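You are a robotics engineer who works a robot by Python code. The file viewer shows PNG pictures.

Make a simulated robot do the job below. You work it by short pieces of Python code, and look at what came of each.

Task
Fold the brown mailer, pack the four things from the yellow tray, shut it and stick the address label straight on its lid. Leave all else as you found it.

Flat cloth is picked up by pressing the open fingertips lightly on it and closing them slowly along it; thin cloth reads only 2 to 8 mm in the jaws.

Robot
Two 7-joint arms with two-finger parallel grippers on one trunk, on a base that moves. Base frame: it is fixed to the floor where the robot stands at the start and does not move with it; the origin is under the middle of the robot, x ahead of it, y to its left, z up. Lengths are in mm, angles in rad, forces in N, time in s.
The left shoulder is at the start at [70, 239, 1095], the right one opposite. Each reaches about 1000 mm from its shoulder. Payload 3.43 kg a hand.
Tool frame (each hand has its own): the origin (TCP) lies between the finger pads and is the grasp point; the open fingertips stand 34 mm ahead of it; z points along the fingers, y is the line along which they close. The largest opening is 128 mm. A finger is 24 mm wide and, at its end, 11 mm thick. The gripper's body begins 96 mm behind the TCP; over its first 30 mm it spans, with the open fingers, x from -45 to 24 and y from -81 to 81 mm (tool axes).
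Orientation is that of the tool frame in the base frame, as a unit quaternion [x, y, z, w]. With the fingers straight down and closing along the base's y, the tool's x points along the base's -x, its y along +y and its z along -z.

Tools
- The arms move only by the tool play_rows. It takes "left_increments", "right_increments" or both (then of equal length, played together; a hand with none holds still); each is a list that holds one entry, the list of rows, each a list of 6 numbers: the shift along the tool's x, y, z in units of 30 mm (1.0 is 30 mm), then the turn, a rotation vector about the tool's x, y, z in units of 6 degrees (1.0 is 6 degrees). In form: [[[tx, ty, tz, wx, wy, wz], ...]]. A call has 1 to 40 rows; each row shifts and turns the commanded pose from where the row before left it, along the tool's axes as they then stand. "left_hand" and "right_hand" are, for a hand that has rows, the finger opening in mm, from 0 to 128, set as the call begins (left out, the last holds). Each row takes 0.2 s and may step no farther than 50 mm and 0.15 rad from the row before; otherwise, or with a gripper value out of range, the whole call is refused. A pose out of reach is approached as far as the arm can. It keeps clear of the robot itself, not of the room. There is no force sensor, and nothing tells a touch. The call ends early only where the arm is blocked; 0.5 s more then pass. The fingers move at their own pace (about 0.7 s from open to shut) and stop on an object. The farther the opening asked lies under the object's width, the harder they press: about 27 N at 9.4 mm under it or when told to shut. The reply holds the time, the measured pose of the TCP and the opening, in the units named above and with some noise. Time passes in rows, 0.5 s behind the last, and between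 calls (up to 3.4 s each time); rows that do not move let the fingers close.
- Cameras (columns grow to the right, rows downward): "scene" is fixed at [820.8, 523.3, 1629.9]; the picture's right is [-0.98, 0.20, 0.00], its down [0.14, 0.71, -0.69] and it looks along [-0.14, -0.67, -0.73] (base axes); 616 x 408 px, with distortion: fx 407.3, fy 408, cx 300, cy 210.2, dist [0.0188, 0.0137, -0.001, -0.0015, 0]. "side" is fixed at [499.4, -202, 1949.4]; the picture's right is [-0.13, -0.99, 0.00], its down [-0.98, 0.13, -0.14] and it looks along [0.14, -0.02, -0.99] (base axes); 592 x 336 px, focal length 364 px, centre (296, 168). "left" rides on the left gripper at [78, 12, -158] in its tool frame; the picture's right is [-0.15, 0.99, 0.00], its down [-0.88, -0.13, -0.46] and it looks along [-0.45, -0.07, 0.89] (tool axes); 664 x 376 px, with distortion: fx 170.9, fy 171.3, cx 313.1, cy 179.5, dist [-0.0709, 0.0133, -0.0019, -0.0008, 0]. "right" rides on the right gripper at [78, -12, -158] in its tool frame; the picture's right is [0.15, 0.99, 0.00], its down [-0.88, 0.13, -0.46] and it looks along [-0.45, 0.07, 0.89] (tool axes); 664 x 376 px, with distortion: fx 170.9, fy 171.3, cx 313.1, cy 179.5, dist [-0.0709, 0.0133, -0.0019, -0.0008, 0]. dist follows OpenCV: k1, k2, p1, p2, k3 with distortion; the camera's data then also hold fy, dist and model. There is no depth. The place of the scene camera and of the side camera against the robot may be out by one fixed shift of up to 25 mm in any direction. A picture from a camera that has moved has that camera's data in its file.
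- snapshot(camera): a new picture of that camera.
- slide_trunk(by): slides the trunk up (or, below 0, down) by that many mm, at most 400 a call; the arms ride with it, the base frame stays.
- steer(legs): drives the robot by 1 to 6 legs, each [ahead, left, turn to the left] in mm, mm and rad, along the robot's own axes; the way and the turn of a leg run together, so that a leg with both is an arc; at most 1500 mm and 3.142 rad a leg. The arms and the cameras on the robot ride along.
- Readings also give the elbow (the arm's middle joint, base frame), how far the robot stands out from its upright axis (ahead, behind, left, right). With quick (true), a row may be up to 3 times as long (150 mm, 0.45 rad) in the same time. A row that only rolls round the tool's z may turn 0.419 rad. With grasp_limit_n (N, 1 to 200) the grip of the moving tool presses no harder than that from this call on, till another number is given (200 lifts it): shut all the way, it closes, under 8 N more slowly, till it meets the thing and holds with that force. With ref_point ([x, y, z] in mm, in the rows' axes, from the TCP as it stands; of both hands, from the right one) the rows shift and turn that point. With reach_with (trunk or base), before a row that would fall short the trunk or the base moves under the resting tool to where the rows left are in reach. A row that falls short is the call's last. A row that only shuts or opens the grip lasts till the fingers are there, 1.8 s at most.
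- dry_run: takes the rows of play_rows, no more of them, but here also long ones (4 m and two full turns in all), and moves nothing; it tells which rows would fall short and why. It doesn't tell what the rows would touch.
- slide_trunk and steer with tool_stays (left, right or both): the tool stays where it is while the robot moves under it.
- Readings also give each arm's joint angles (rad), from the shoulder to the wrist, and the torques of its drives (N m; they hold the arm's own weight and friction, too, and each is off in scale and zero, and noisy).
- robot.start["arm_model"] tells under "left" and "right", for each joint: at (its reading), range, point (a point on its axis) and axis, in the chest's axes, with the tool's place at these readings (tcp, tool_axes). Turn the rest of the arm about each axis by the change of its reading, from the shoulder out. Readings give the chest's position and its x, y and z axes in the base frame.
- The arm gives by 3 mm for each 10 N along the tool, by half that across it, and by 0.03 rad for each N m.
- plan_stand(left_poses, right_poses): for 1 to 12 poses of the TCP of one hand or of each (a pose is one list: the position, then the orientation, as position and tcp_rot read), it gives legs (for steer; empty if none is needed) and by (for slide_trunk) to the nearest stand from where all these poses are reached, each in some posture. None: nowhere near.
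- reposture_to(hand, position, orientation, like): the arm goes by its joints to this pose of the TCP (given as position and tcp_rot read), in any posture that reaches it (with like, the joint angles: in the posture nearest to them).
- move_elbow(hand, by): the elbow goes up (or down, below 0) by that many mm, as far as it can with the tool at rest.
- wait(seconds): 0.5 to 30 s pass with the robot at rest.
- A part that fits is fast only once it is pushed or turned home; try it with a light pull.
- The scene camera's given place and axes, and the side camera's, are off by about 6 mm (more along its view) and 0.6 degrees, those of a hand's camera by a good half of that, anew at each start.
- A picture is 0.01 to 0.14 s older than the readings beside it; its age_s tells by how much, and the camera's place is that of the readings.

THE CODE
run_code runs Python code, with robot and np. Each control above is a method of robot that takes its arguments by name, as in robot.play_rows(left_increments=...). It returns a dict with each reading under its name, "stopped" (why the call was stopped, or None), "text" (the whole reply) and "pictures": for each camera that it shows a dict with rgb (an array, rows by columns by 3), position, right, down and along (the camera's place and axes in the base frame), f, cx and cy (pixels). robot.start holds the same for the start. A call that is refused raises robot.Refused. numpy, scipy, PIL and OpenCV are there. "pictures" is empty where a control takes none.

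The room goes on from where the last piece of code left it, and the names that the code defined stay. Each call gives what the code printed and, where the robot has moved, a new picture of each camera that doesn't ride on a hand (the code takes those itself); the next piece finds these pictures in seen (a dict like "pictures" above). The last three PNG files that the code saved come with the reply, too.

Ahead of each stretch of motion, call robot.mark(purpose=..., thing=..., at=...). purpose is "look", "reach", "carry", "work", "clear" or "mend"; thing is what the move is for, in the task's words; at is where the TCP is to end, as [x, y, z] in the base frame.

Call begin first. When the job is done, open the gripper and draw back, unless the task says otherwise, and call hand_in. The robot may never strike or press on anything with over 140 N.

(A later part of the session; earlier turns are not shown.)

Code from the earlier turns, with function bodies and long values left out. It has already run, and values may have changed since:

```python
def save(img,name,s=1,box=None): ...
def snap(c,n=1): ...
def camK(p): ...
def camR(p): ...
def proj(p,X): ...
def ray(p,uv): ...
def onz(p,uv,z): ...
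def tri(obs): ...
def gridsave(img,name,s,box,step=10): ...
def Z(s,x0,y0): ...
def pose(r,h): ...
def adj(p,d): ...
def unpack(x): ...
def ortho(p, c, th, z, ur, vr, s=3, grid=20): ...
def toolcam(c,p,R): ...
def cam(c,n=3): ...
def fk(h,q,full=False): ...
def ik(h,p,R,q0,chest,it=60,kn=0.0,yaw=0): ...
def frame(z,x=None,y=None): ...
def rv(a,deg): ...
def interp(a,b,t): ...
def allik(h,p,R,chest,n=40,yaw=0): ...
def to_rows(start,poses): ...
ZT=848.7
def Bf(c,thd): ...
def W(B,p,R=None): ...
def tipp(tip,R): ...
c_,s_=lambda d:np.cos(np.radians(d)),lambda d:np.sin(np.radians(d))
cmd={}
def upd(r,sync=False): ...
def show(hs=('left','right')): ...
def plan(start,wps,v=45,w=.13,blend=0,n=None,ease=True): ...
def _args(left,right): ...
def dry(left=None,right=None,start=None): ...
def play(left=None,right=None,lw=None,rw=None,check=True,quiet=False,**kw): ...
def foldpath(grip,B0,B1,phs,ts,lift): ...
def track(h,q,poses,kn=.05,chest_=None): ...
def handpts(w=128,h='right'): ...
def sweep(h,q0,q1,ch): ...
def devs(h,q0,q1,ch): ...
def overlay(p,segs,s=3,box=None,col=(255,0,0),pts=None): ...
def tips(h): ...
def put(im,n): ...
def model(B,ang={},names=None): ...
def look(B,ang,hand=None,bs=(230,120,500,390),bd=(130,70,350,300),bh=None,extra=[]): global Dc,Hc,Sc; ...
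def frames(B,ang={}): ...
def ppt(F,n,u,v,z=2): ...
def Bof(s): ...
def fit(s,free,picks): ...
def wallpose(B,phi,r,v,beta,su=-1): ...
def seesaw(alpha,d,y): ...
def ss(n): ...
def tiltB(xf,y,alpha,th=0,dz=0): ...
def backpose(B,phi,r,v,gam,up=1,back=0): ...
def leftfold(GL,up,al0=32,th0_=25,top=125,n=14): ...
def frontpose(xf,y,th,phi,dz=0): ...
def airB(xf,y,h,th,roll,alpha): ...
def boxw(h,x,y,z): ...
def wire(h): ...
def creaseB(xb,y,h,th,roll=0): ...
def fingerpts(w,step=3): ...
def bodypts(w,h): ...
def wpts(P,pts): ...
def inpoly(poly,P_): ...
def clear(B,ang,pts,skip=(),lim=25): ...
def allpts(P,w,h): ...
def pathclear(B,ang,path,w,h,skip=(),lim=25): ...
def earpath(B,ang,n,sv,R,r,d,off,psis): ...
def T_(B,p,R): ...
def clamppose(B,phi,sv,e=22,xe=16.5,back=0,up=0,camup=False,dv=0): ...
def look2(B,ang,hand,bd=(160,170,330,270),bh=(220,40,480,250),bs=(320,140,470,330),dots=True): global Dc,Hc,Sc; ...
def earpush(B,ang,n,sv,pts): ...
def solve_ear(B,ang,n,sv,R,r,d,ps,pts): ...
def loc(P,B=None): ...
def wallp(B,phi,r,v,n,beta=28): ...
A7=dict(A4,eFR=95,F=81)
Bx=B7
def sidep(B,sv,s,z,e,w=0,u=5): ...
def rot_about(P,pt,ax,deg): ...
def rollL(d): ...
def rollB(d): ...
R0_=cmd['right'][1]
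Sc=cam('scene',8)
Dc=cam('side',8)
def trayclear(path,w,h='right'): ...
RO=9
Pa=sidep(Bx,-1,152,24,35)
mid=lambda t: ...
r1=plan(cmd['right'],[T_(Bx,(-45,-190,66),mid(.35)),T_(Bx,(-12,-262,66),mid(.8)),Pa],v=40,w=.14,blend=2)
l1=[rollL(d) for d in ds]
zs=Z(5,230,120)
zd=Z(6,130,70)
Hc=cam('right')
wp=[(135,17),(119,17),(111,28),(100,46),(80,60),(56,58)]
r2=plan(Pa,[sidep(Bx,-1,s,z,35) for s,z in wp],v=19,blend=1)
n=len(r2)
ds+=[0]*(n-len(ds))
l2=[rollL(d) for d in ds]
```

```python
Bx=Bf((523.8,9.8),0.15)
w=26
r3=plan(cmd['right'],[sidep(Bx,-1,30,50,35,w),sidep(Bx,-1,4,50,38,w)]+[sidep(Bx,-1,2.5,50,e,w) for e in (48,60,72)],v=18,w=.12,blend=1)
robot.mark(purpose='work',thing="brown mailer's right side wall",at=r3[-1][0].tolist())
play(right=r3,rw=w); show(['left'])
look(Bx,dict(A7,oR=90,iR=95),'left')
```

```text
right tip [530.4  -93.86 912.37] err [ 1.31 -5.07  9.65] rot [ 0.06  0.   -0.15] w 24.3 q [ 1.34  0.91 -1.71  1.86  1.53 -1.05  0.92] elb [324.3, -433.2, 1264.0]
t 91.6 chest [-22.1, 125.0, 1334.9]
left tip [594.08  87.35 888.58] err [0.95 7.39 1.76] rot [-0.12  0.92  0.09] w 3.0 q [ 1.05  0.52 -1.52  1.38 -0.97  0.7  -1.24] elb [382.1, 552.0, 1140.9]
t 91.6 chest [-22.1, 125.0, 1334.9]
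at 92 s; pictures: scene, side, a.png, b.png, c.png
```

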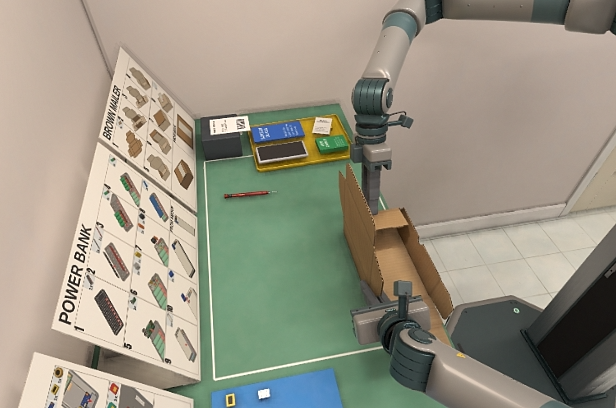

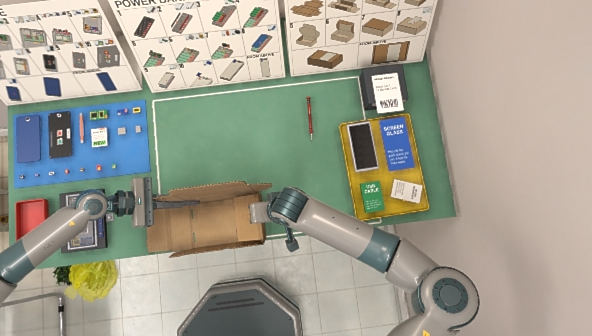

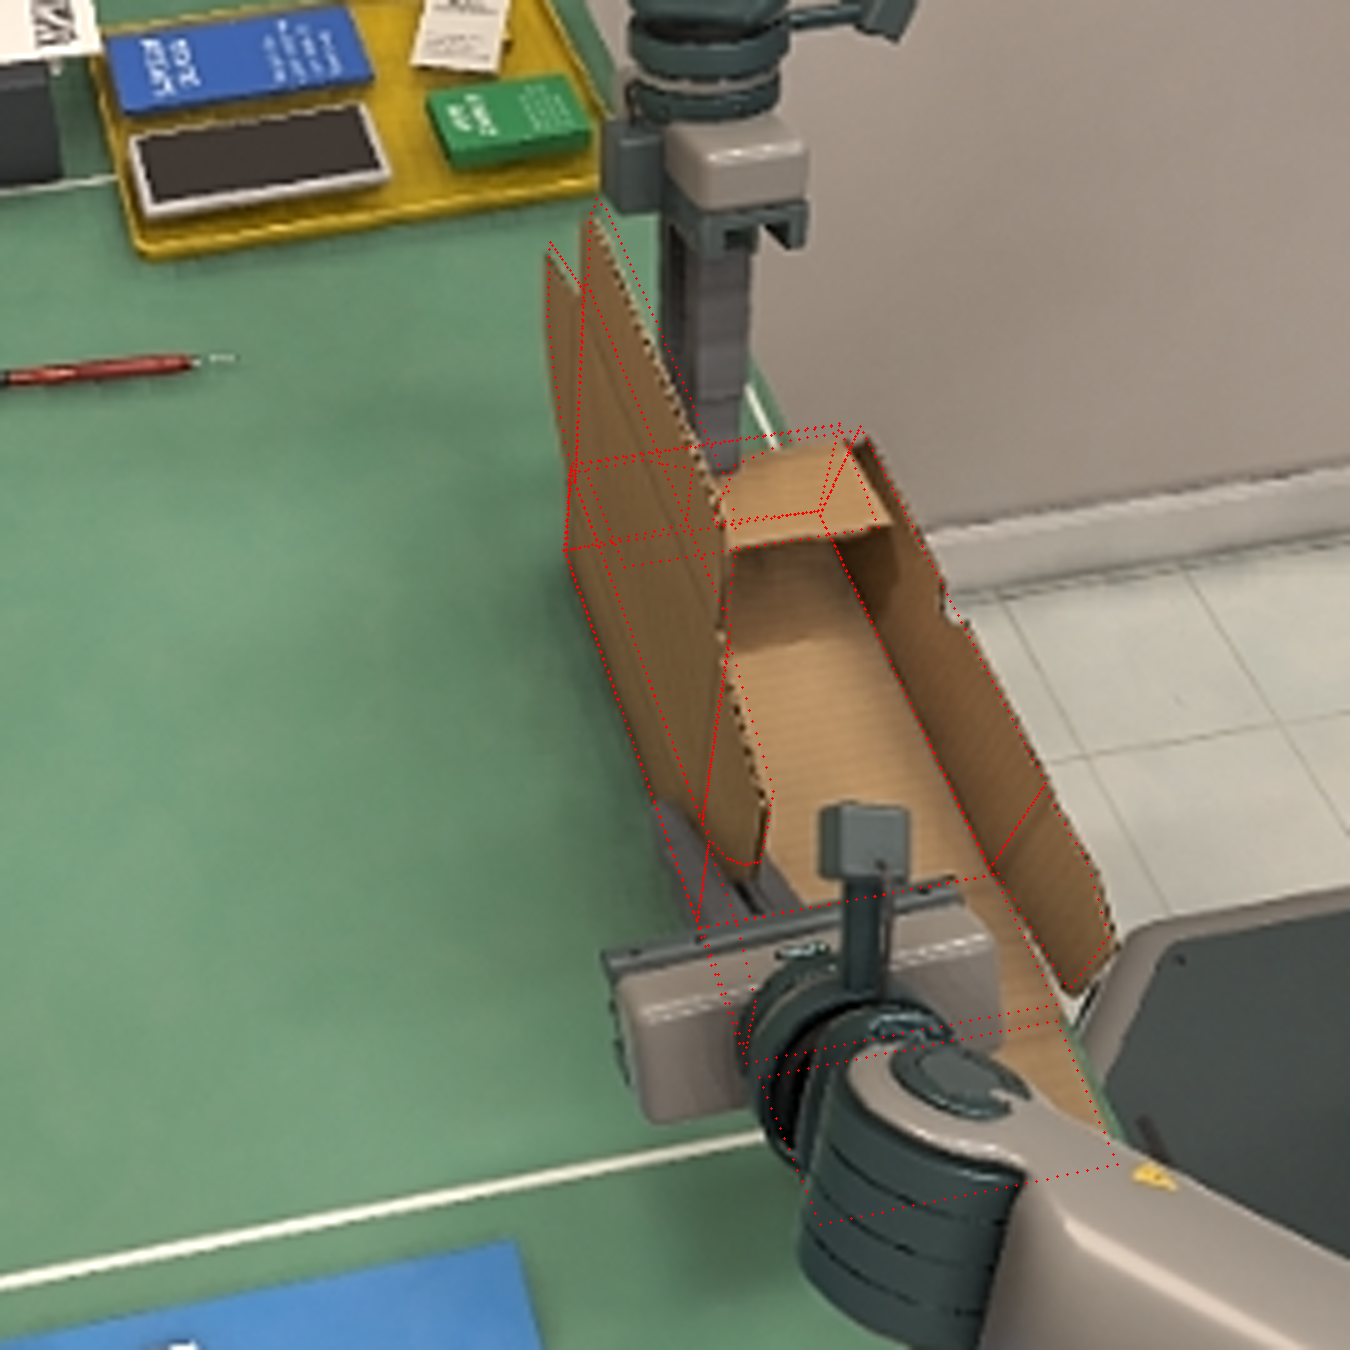

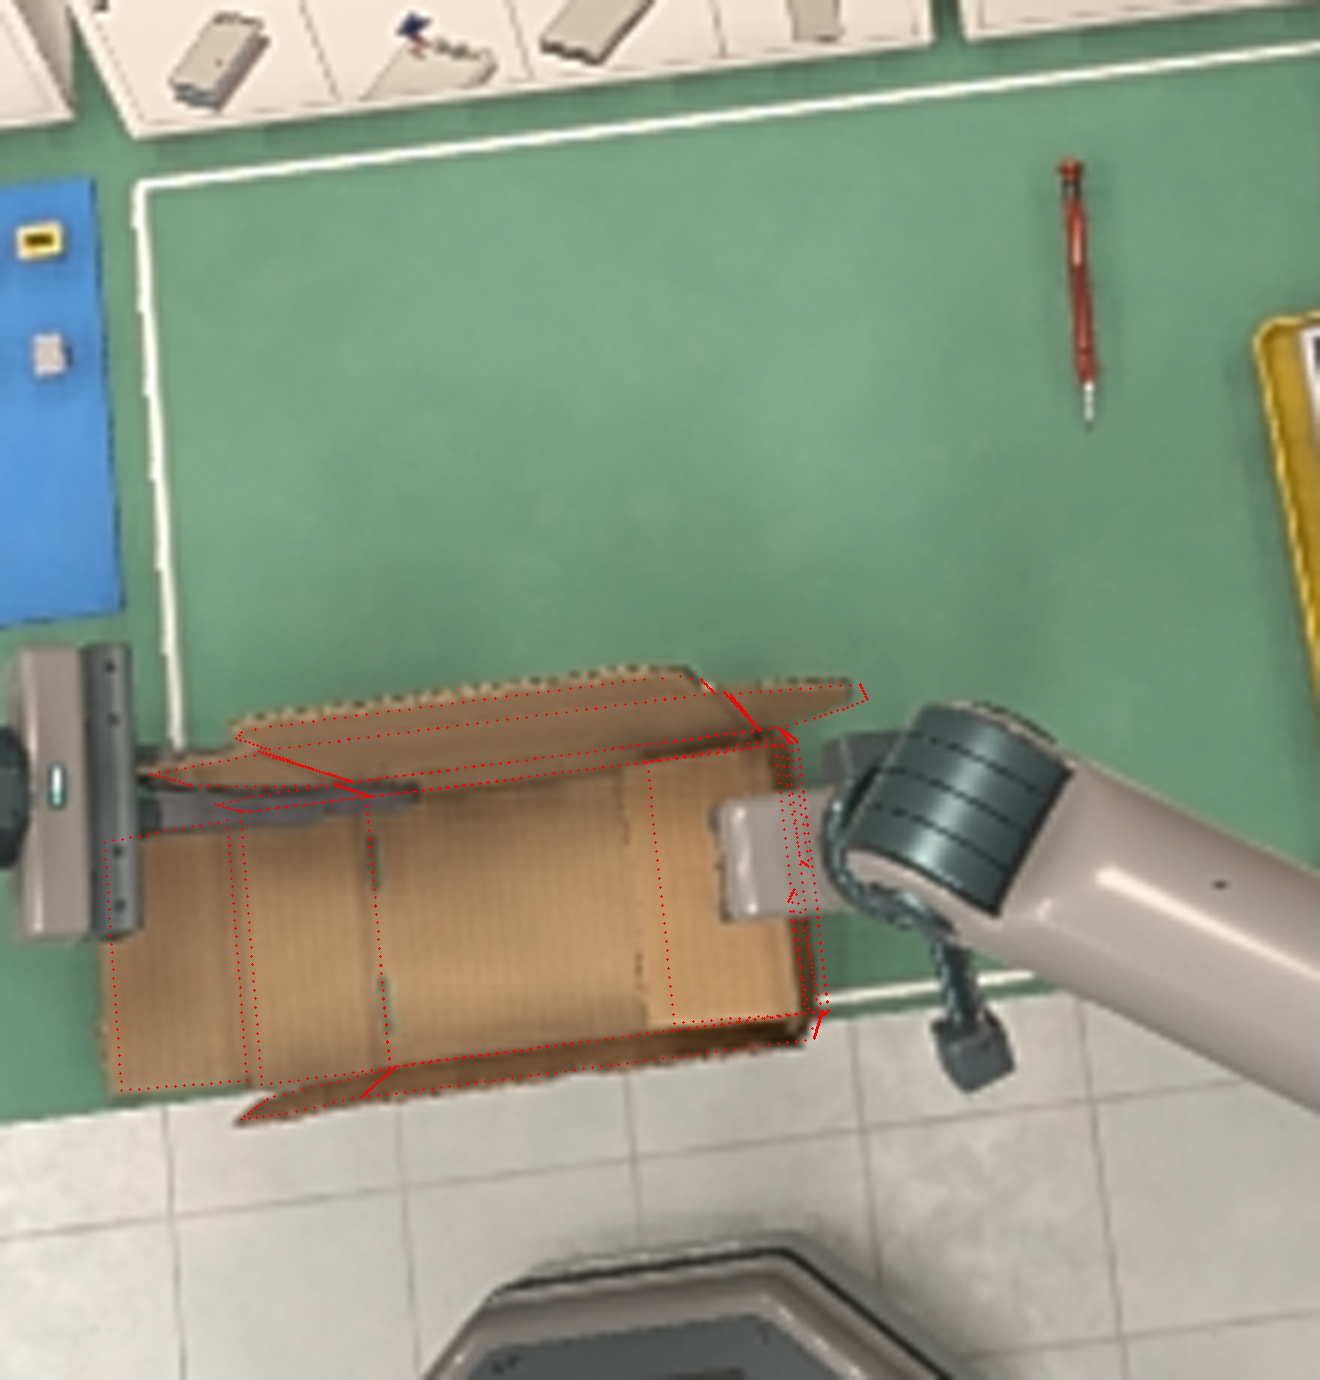

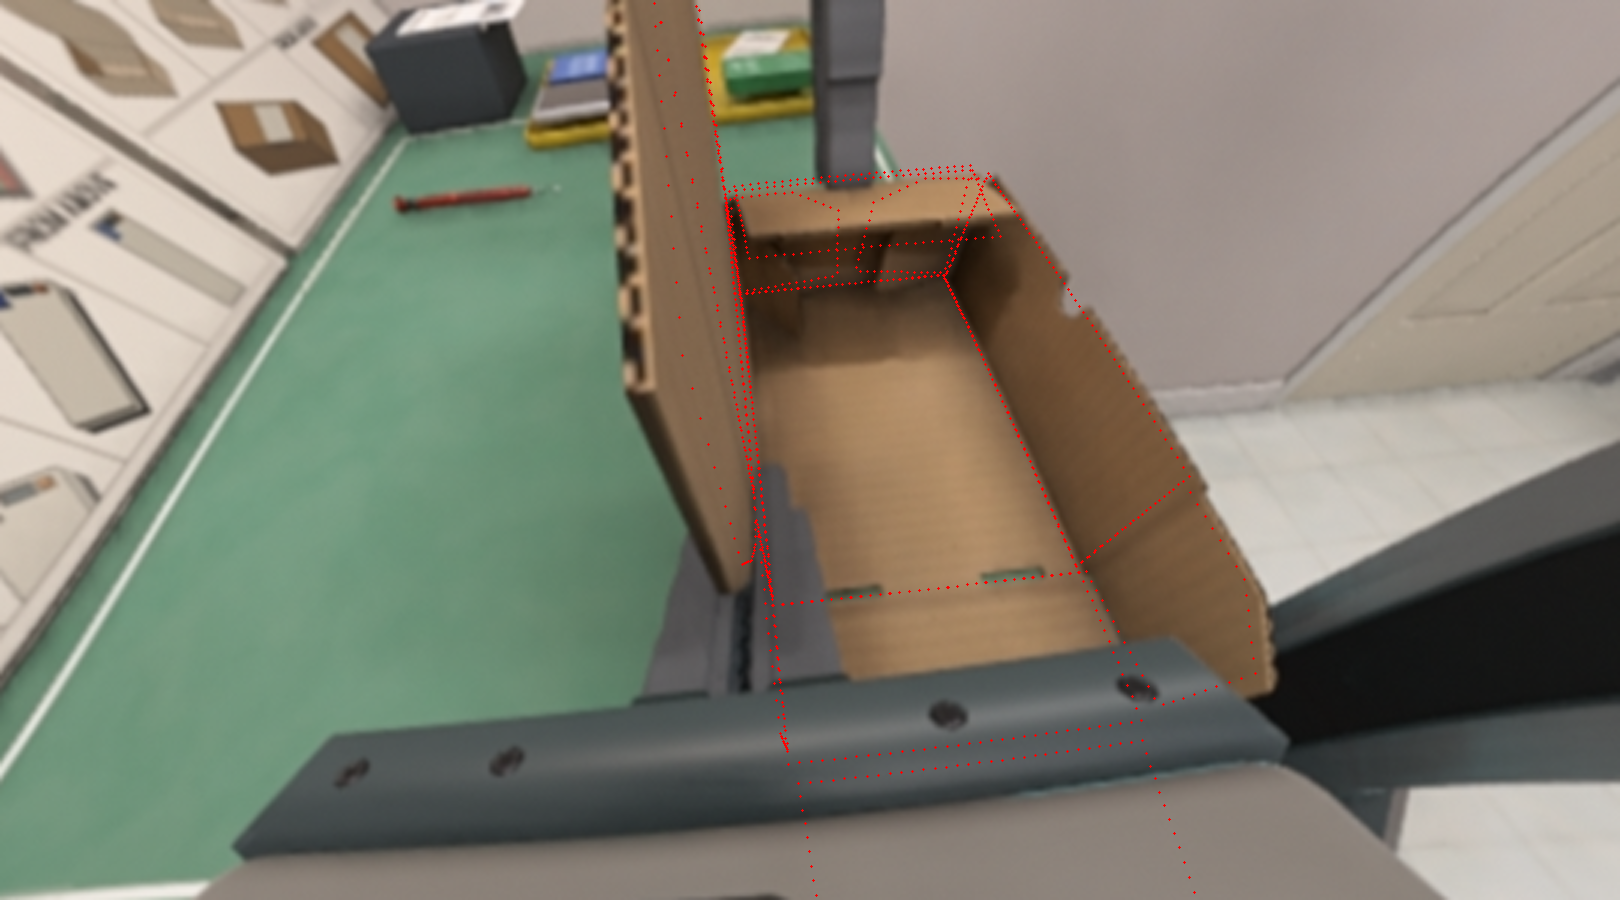

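```python
Lc=cam('left',4); Hc=cam('right',4)
def bright(p,g=1.6):
    q=dict(p); q['rgb']=(255*(p['rgb']/255.)**(1/g)).astype(np.uint8); return q
put(overlay(bright(Lc),[],10,(280,30,420,140)),'a'); put(overlay(Hc,[],5,(200,40,480,260)),'b'); put(overlay(bright(Sc),[],12,(350,185,430,265)),'c')
```

```text
at 92 s; pictures: a.png, b.png, c.png
```

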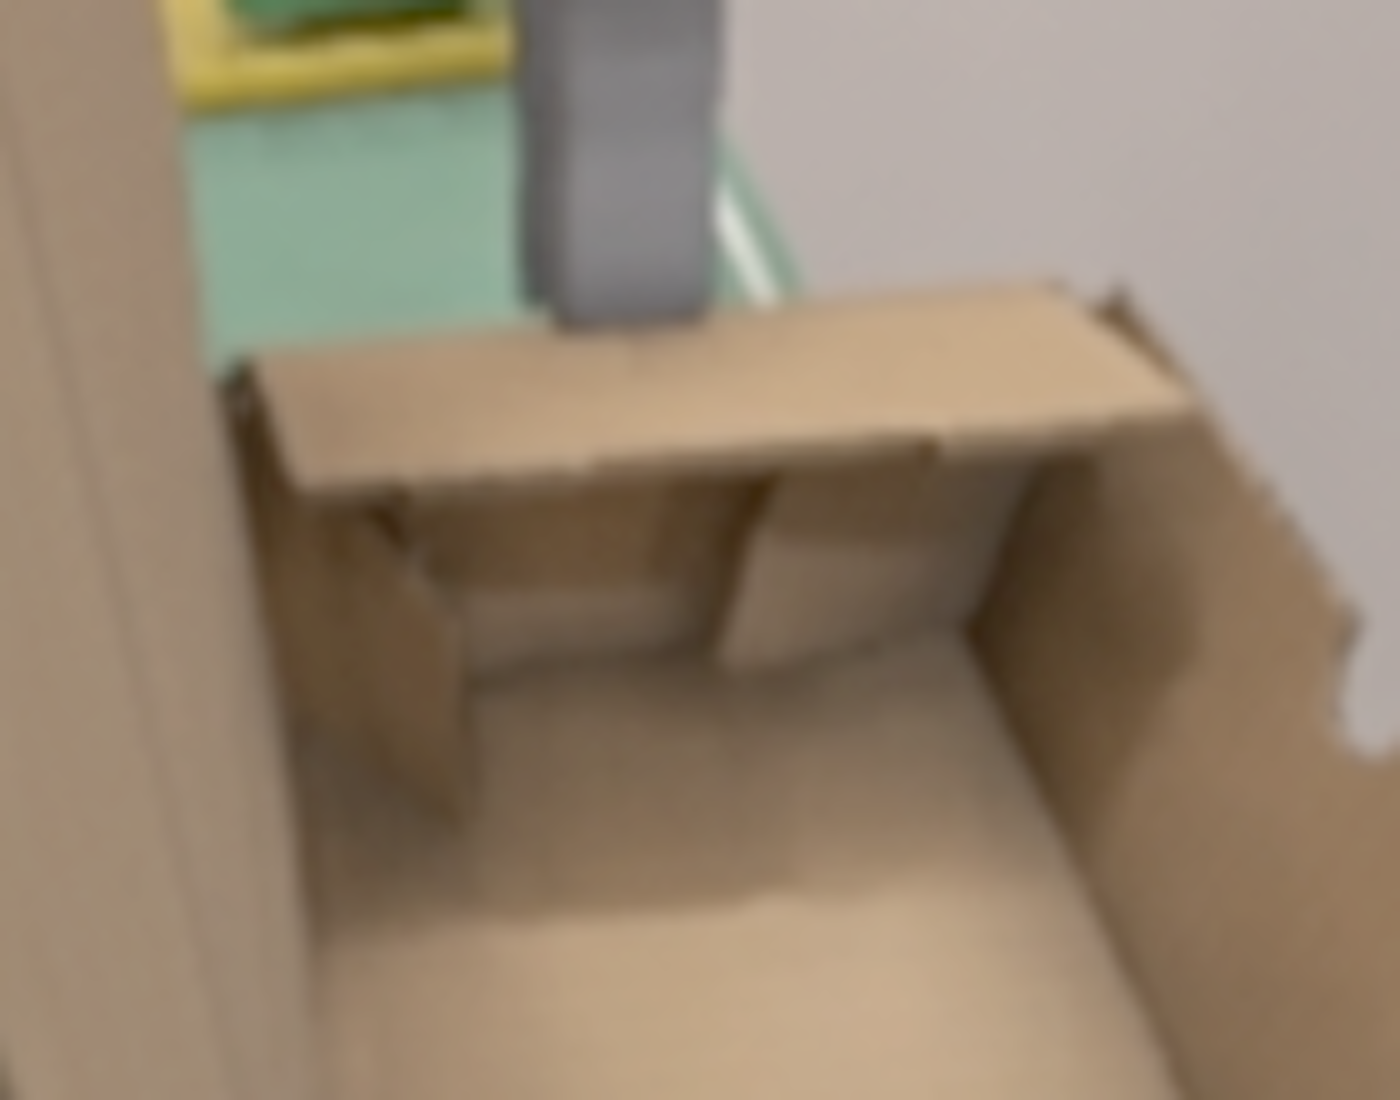

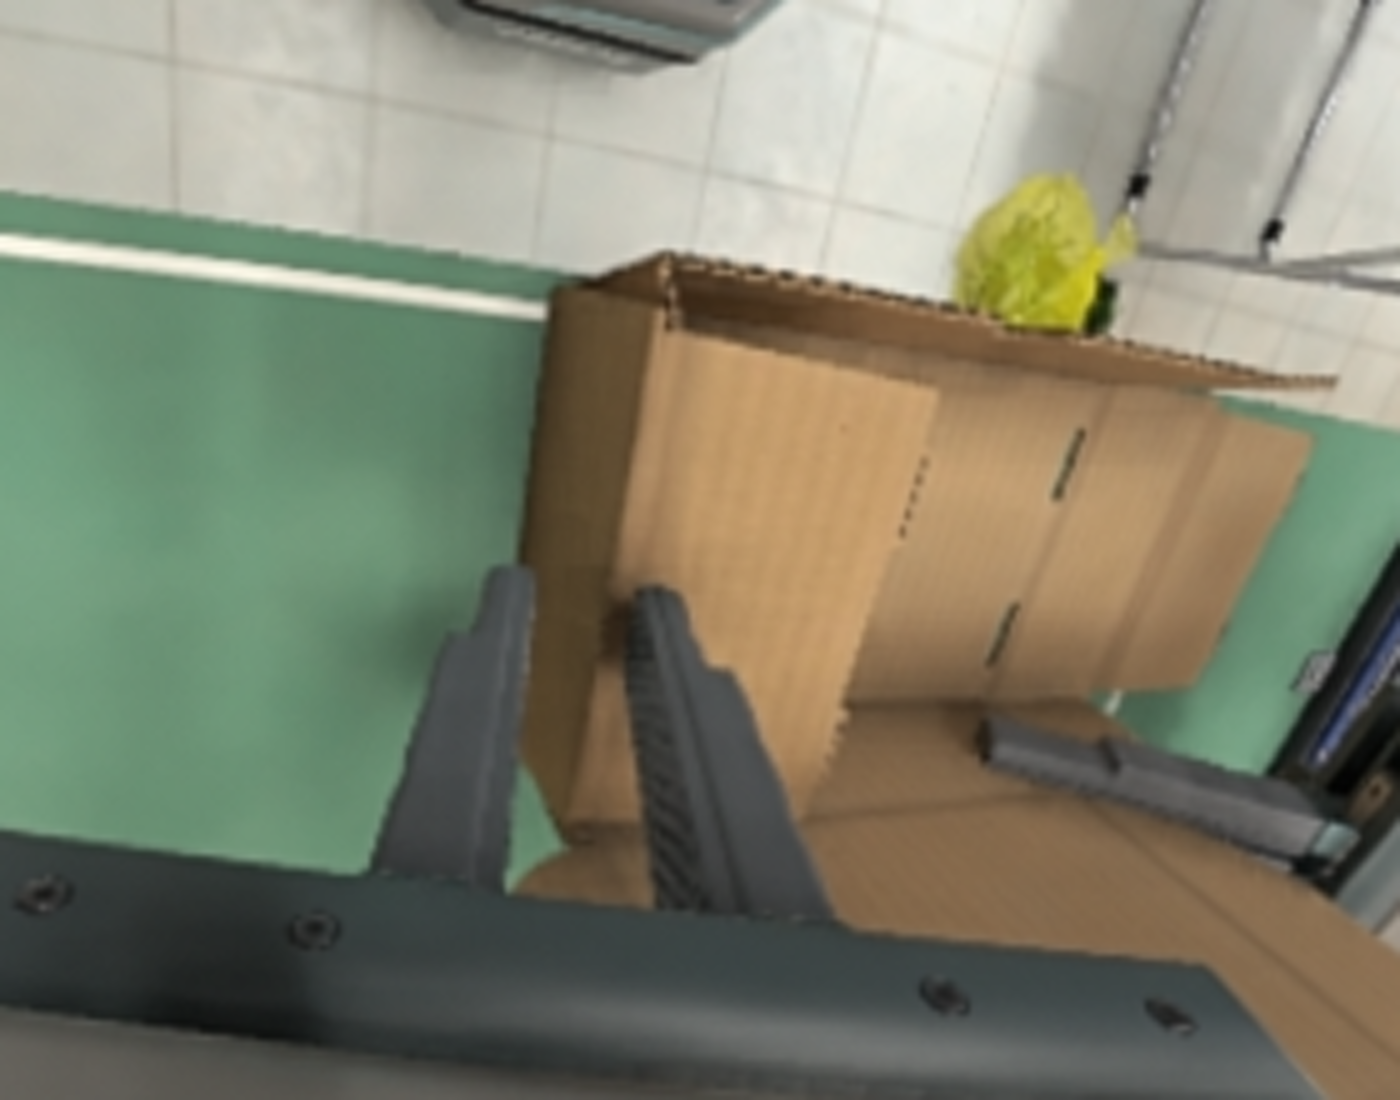

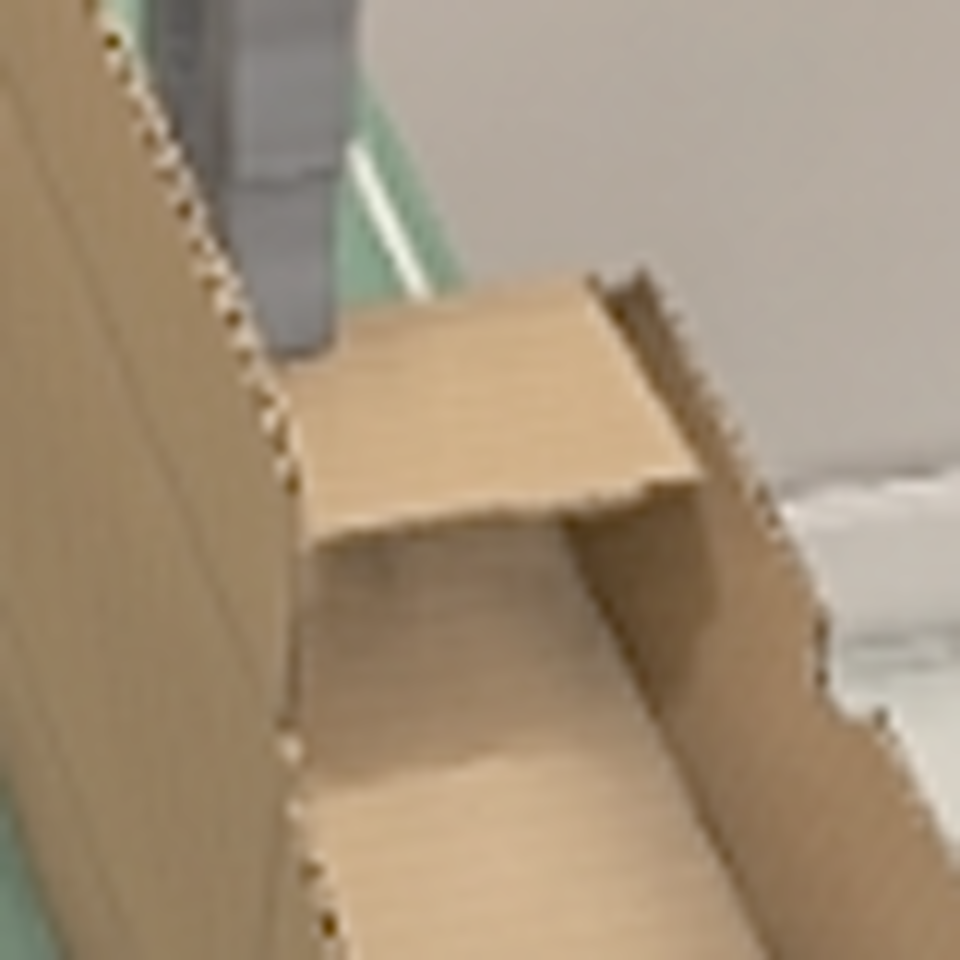

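```python
m1=plan(cmd['right'],[sidep(Bx,-1,13,57,64,26)],n=3)
w=50
m2=plan(m1[-1],[sidep(Bx,-1,5,48,64,w)],n=4)
robot.mark(purpose='mend',thing="brown mailer's right side wall",at=m2[-1][0].tolist())
play(right=m1); show(['left'])
play(right=m2,rw=w); show(['left'])
look(Bx,dict(A7,oR=88,iR=90),'left',bh=(240,20,460,200))
```

```text
right tip [529.64 -99.79 914.44] err [0.47 0.21 3.04] rot [ 0.02 -0.16  0.05] w 25.8 q [ 1.28  0.98 -1.66  1.83  1.66 -0.96  0.75] elb [302.3, -449.3, 1256.6]
t 92.7 chest [-22.4, 125.2, 1333.0]
left tip [593.47  84.06 888.07] err [0.45 4.09 1.26] rot [-0.09  0.88 -0.16] w 2.5 q [ 1.05  0.51 -1.53  1.39 -0.98  0.69 -1.23] elb [383.3, 546.7, 1142.7]
t 92.7 chest [-22.4, 125.2, 1333.0]
right tip [528.82 -81.13 910.47] err [-0.28  0.02  2.78] rot [ 0.13 -0.19  0.16] w 49.3 q [ 1.28  0.94 -1.68  1.84  1.63 -0.94  0.79] elb [309.1, -442.1, 1254.8]
t 94.1 chest [-21.3, 125.1, 1336.3]
left tip [592.89  83.69 887.6 ] err [-0.35  3.69  0.86] rot [ 0.02  0.26 -0.11] w 2.4 q [ 1.05  0.51 -1.53  1.39 -0.98  0.68 -1.24] elb [382.7, 548.7, 1145.0]
t 94.1 chest [-21.3, 125.1, 1336.3]
at 94 s; pictures: scene, side, a.png, b.png, c.png
```

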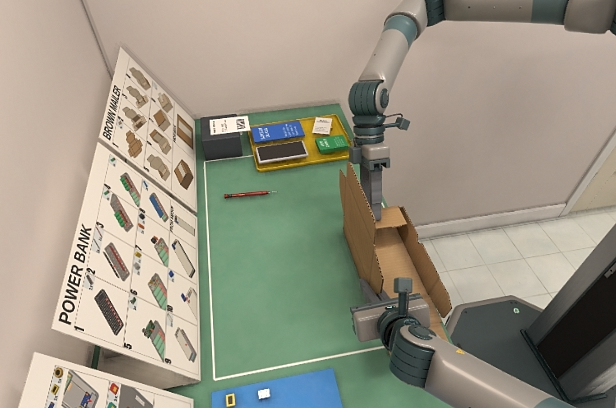

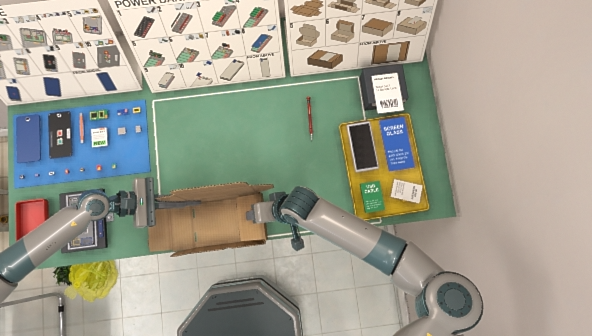

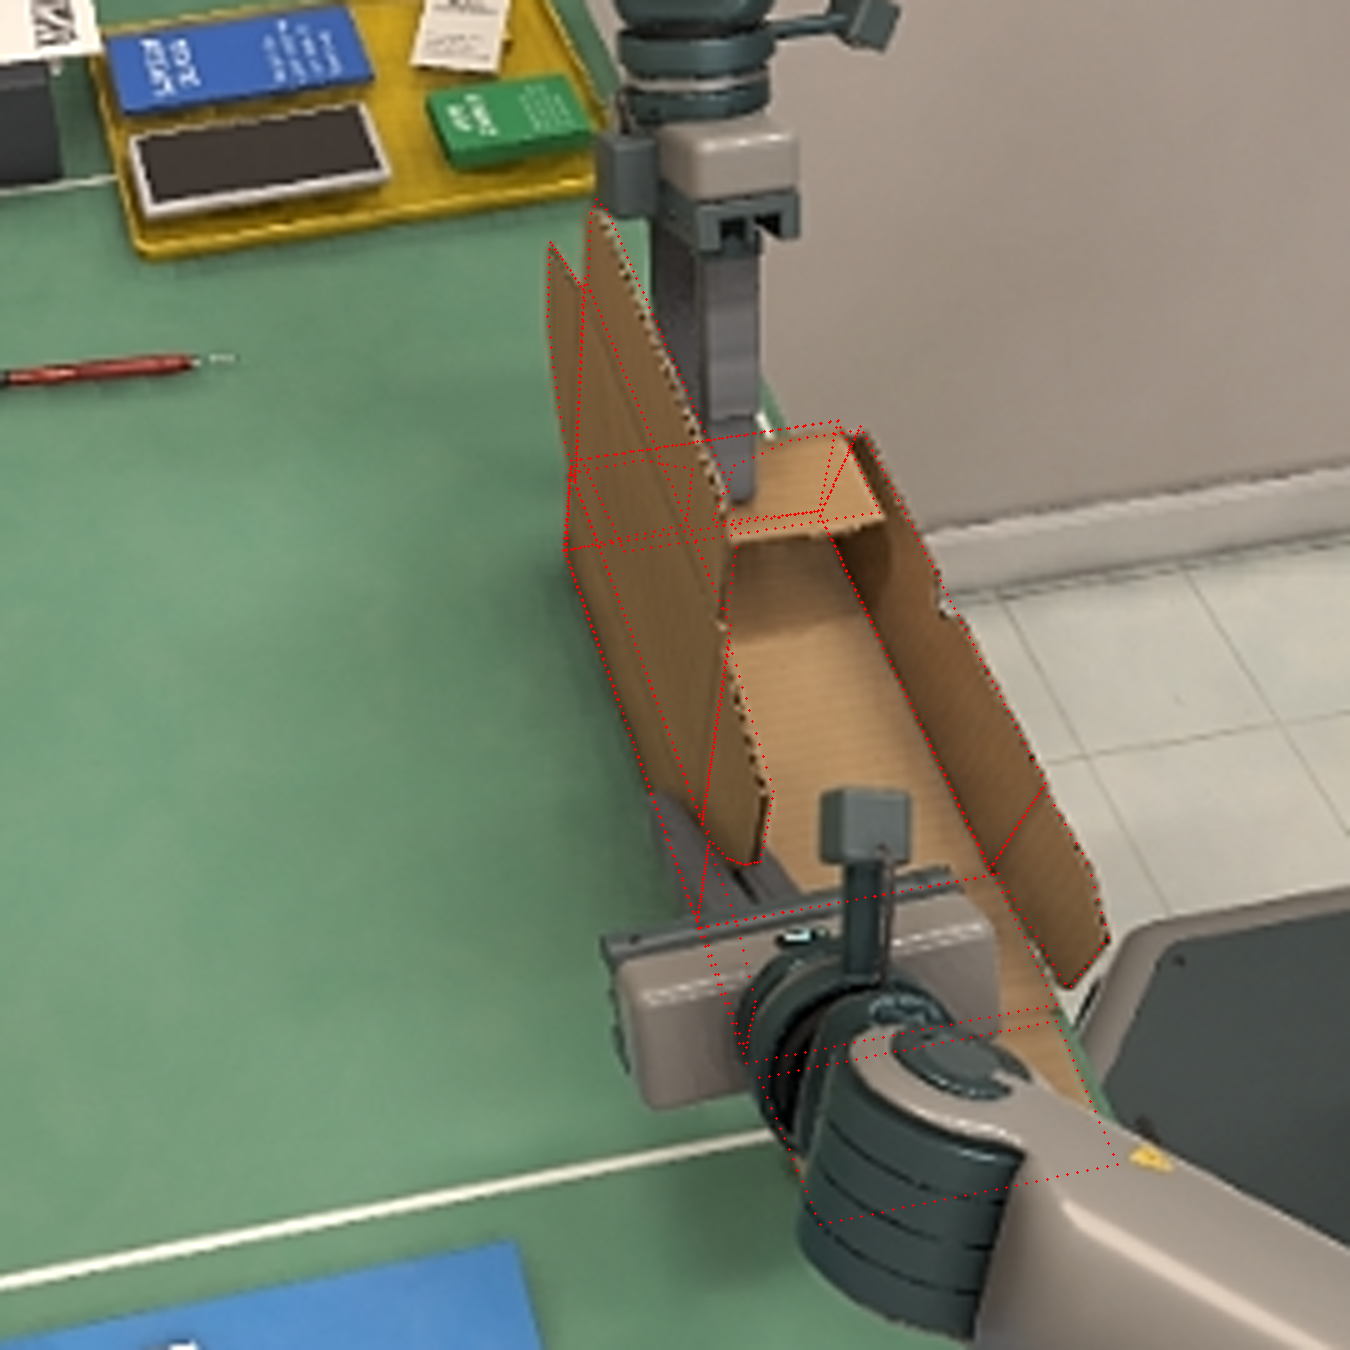

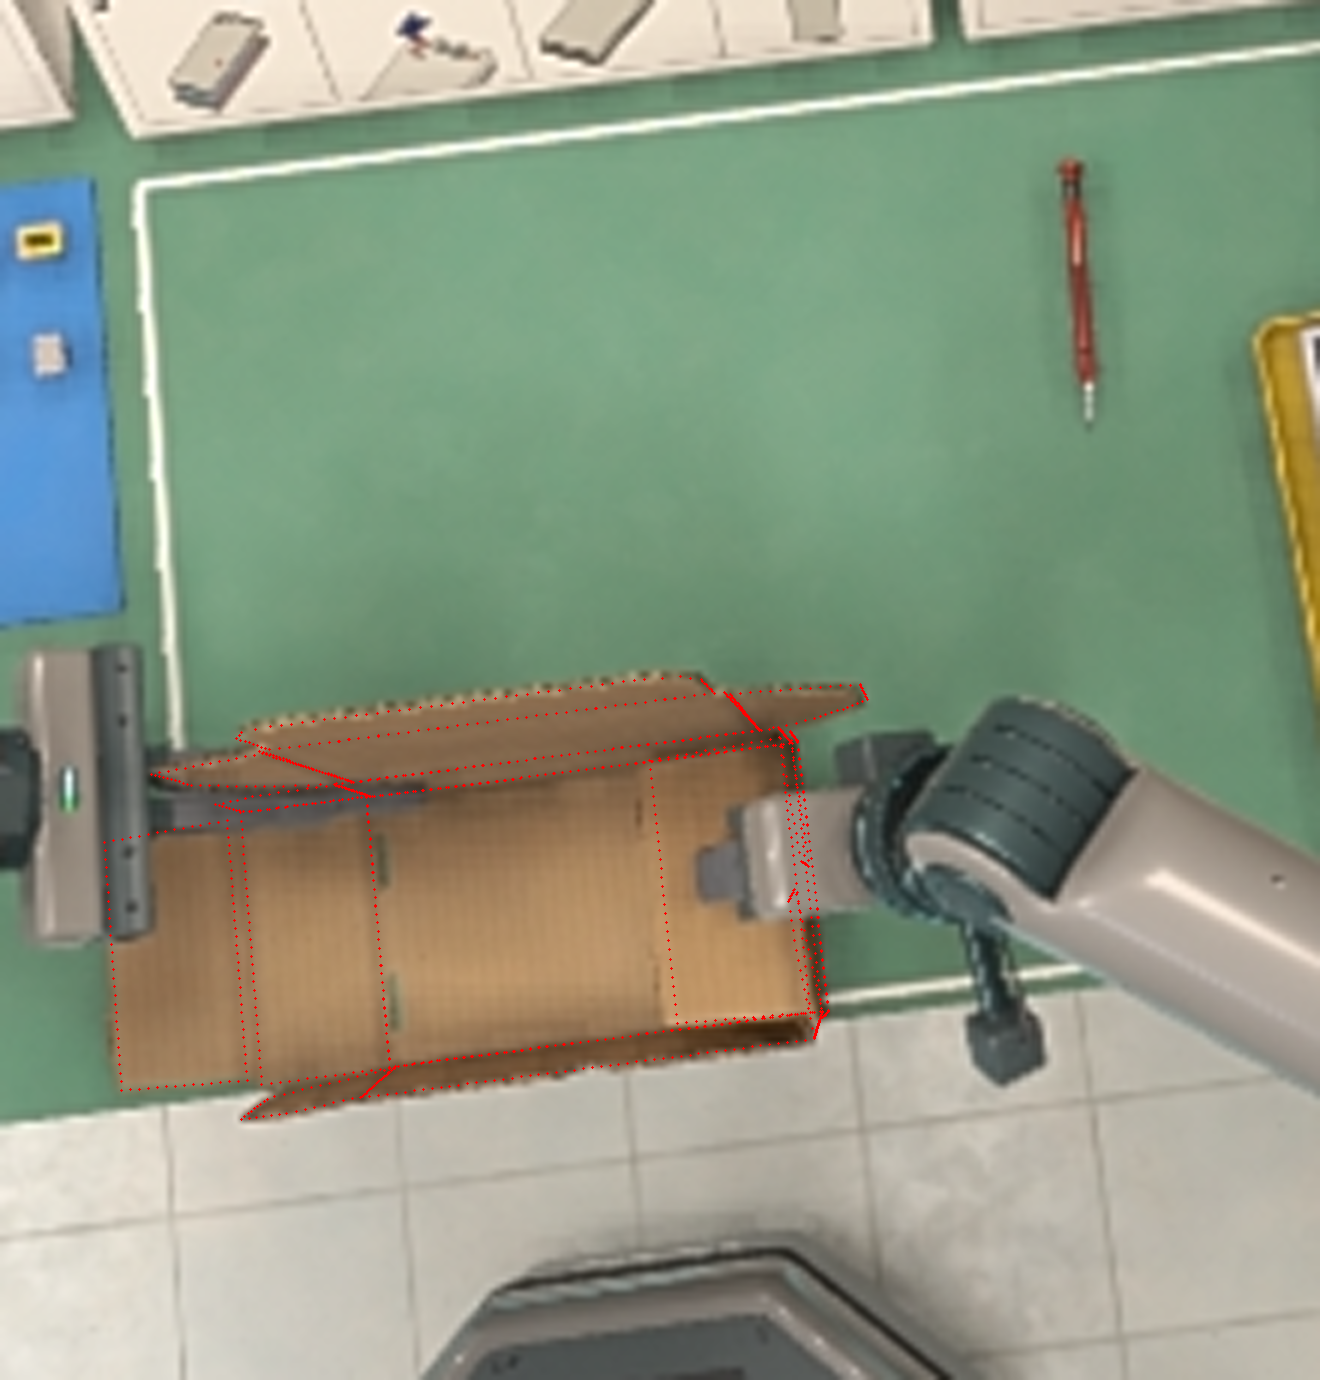

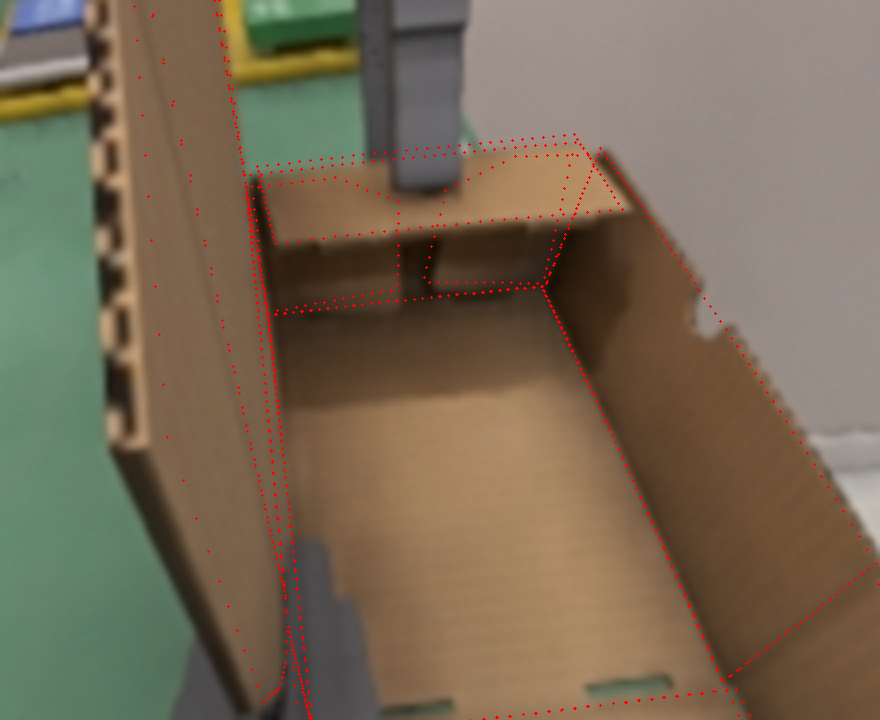

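```python
w=40
m3=plan(cmd['right'],[sidep(Bx,-1,4,49,72,w),sidep(Bx,-1,6,47,82,w),sidep(Bx,-1,6,42,90,w),sidep(Bx,-1,5.5,28,90,w)],v=10,w=.11,blend=1)
robot.mark(purpose='work',thing="brown mailer's right inner wall",at=m3[-1][0].tolist())
play(right=m3,rw=w); show(['left'])
look(Bx,dict(A7,oR=90,iR=142),'left',bh=(240,20,460,200))
```

```text
right tip [530.6  -83.46 878.1 ] err [1.55 0.59 1.4 ] rot [0.23 0.   0.08] w 39.7 q [ 1.39  0.71 -1.84  1.86  1.32 -1.24  1.21] elb [382.8, -371.0, 1267.1]
t 96.1 chest [-20.7, 124.9, 1333.9]
left tip [593.43  82.67 887.43] err [0.15 2.69 0.66] rot [-0.05  0.19 -0.07] w 2.4 q [ 1.05  0.51 -1.53  1.4  -0.99  0.67 -1.23] elb [382.2, 547.4, 1144.4]
t 96.1 chest [-20.7, 124.9, 1333.9]
at 96 s; pictures: scene, side, a.png, b.png, c.png
```

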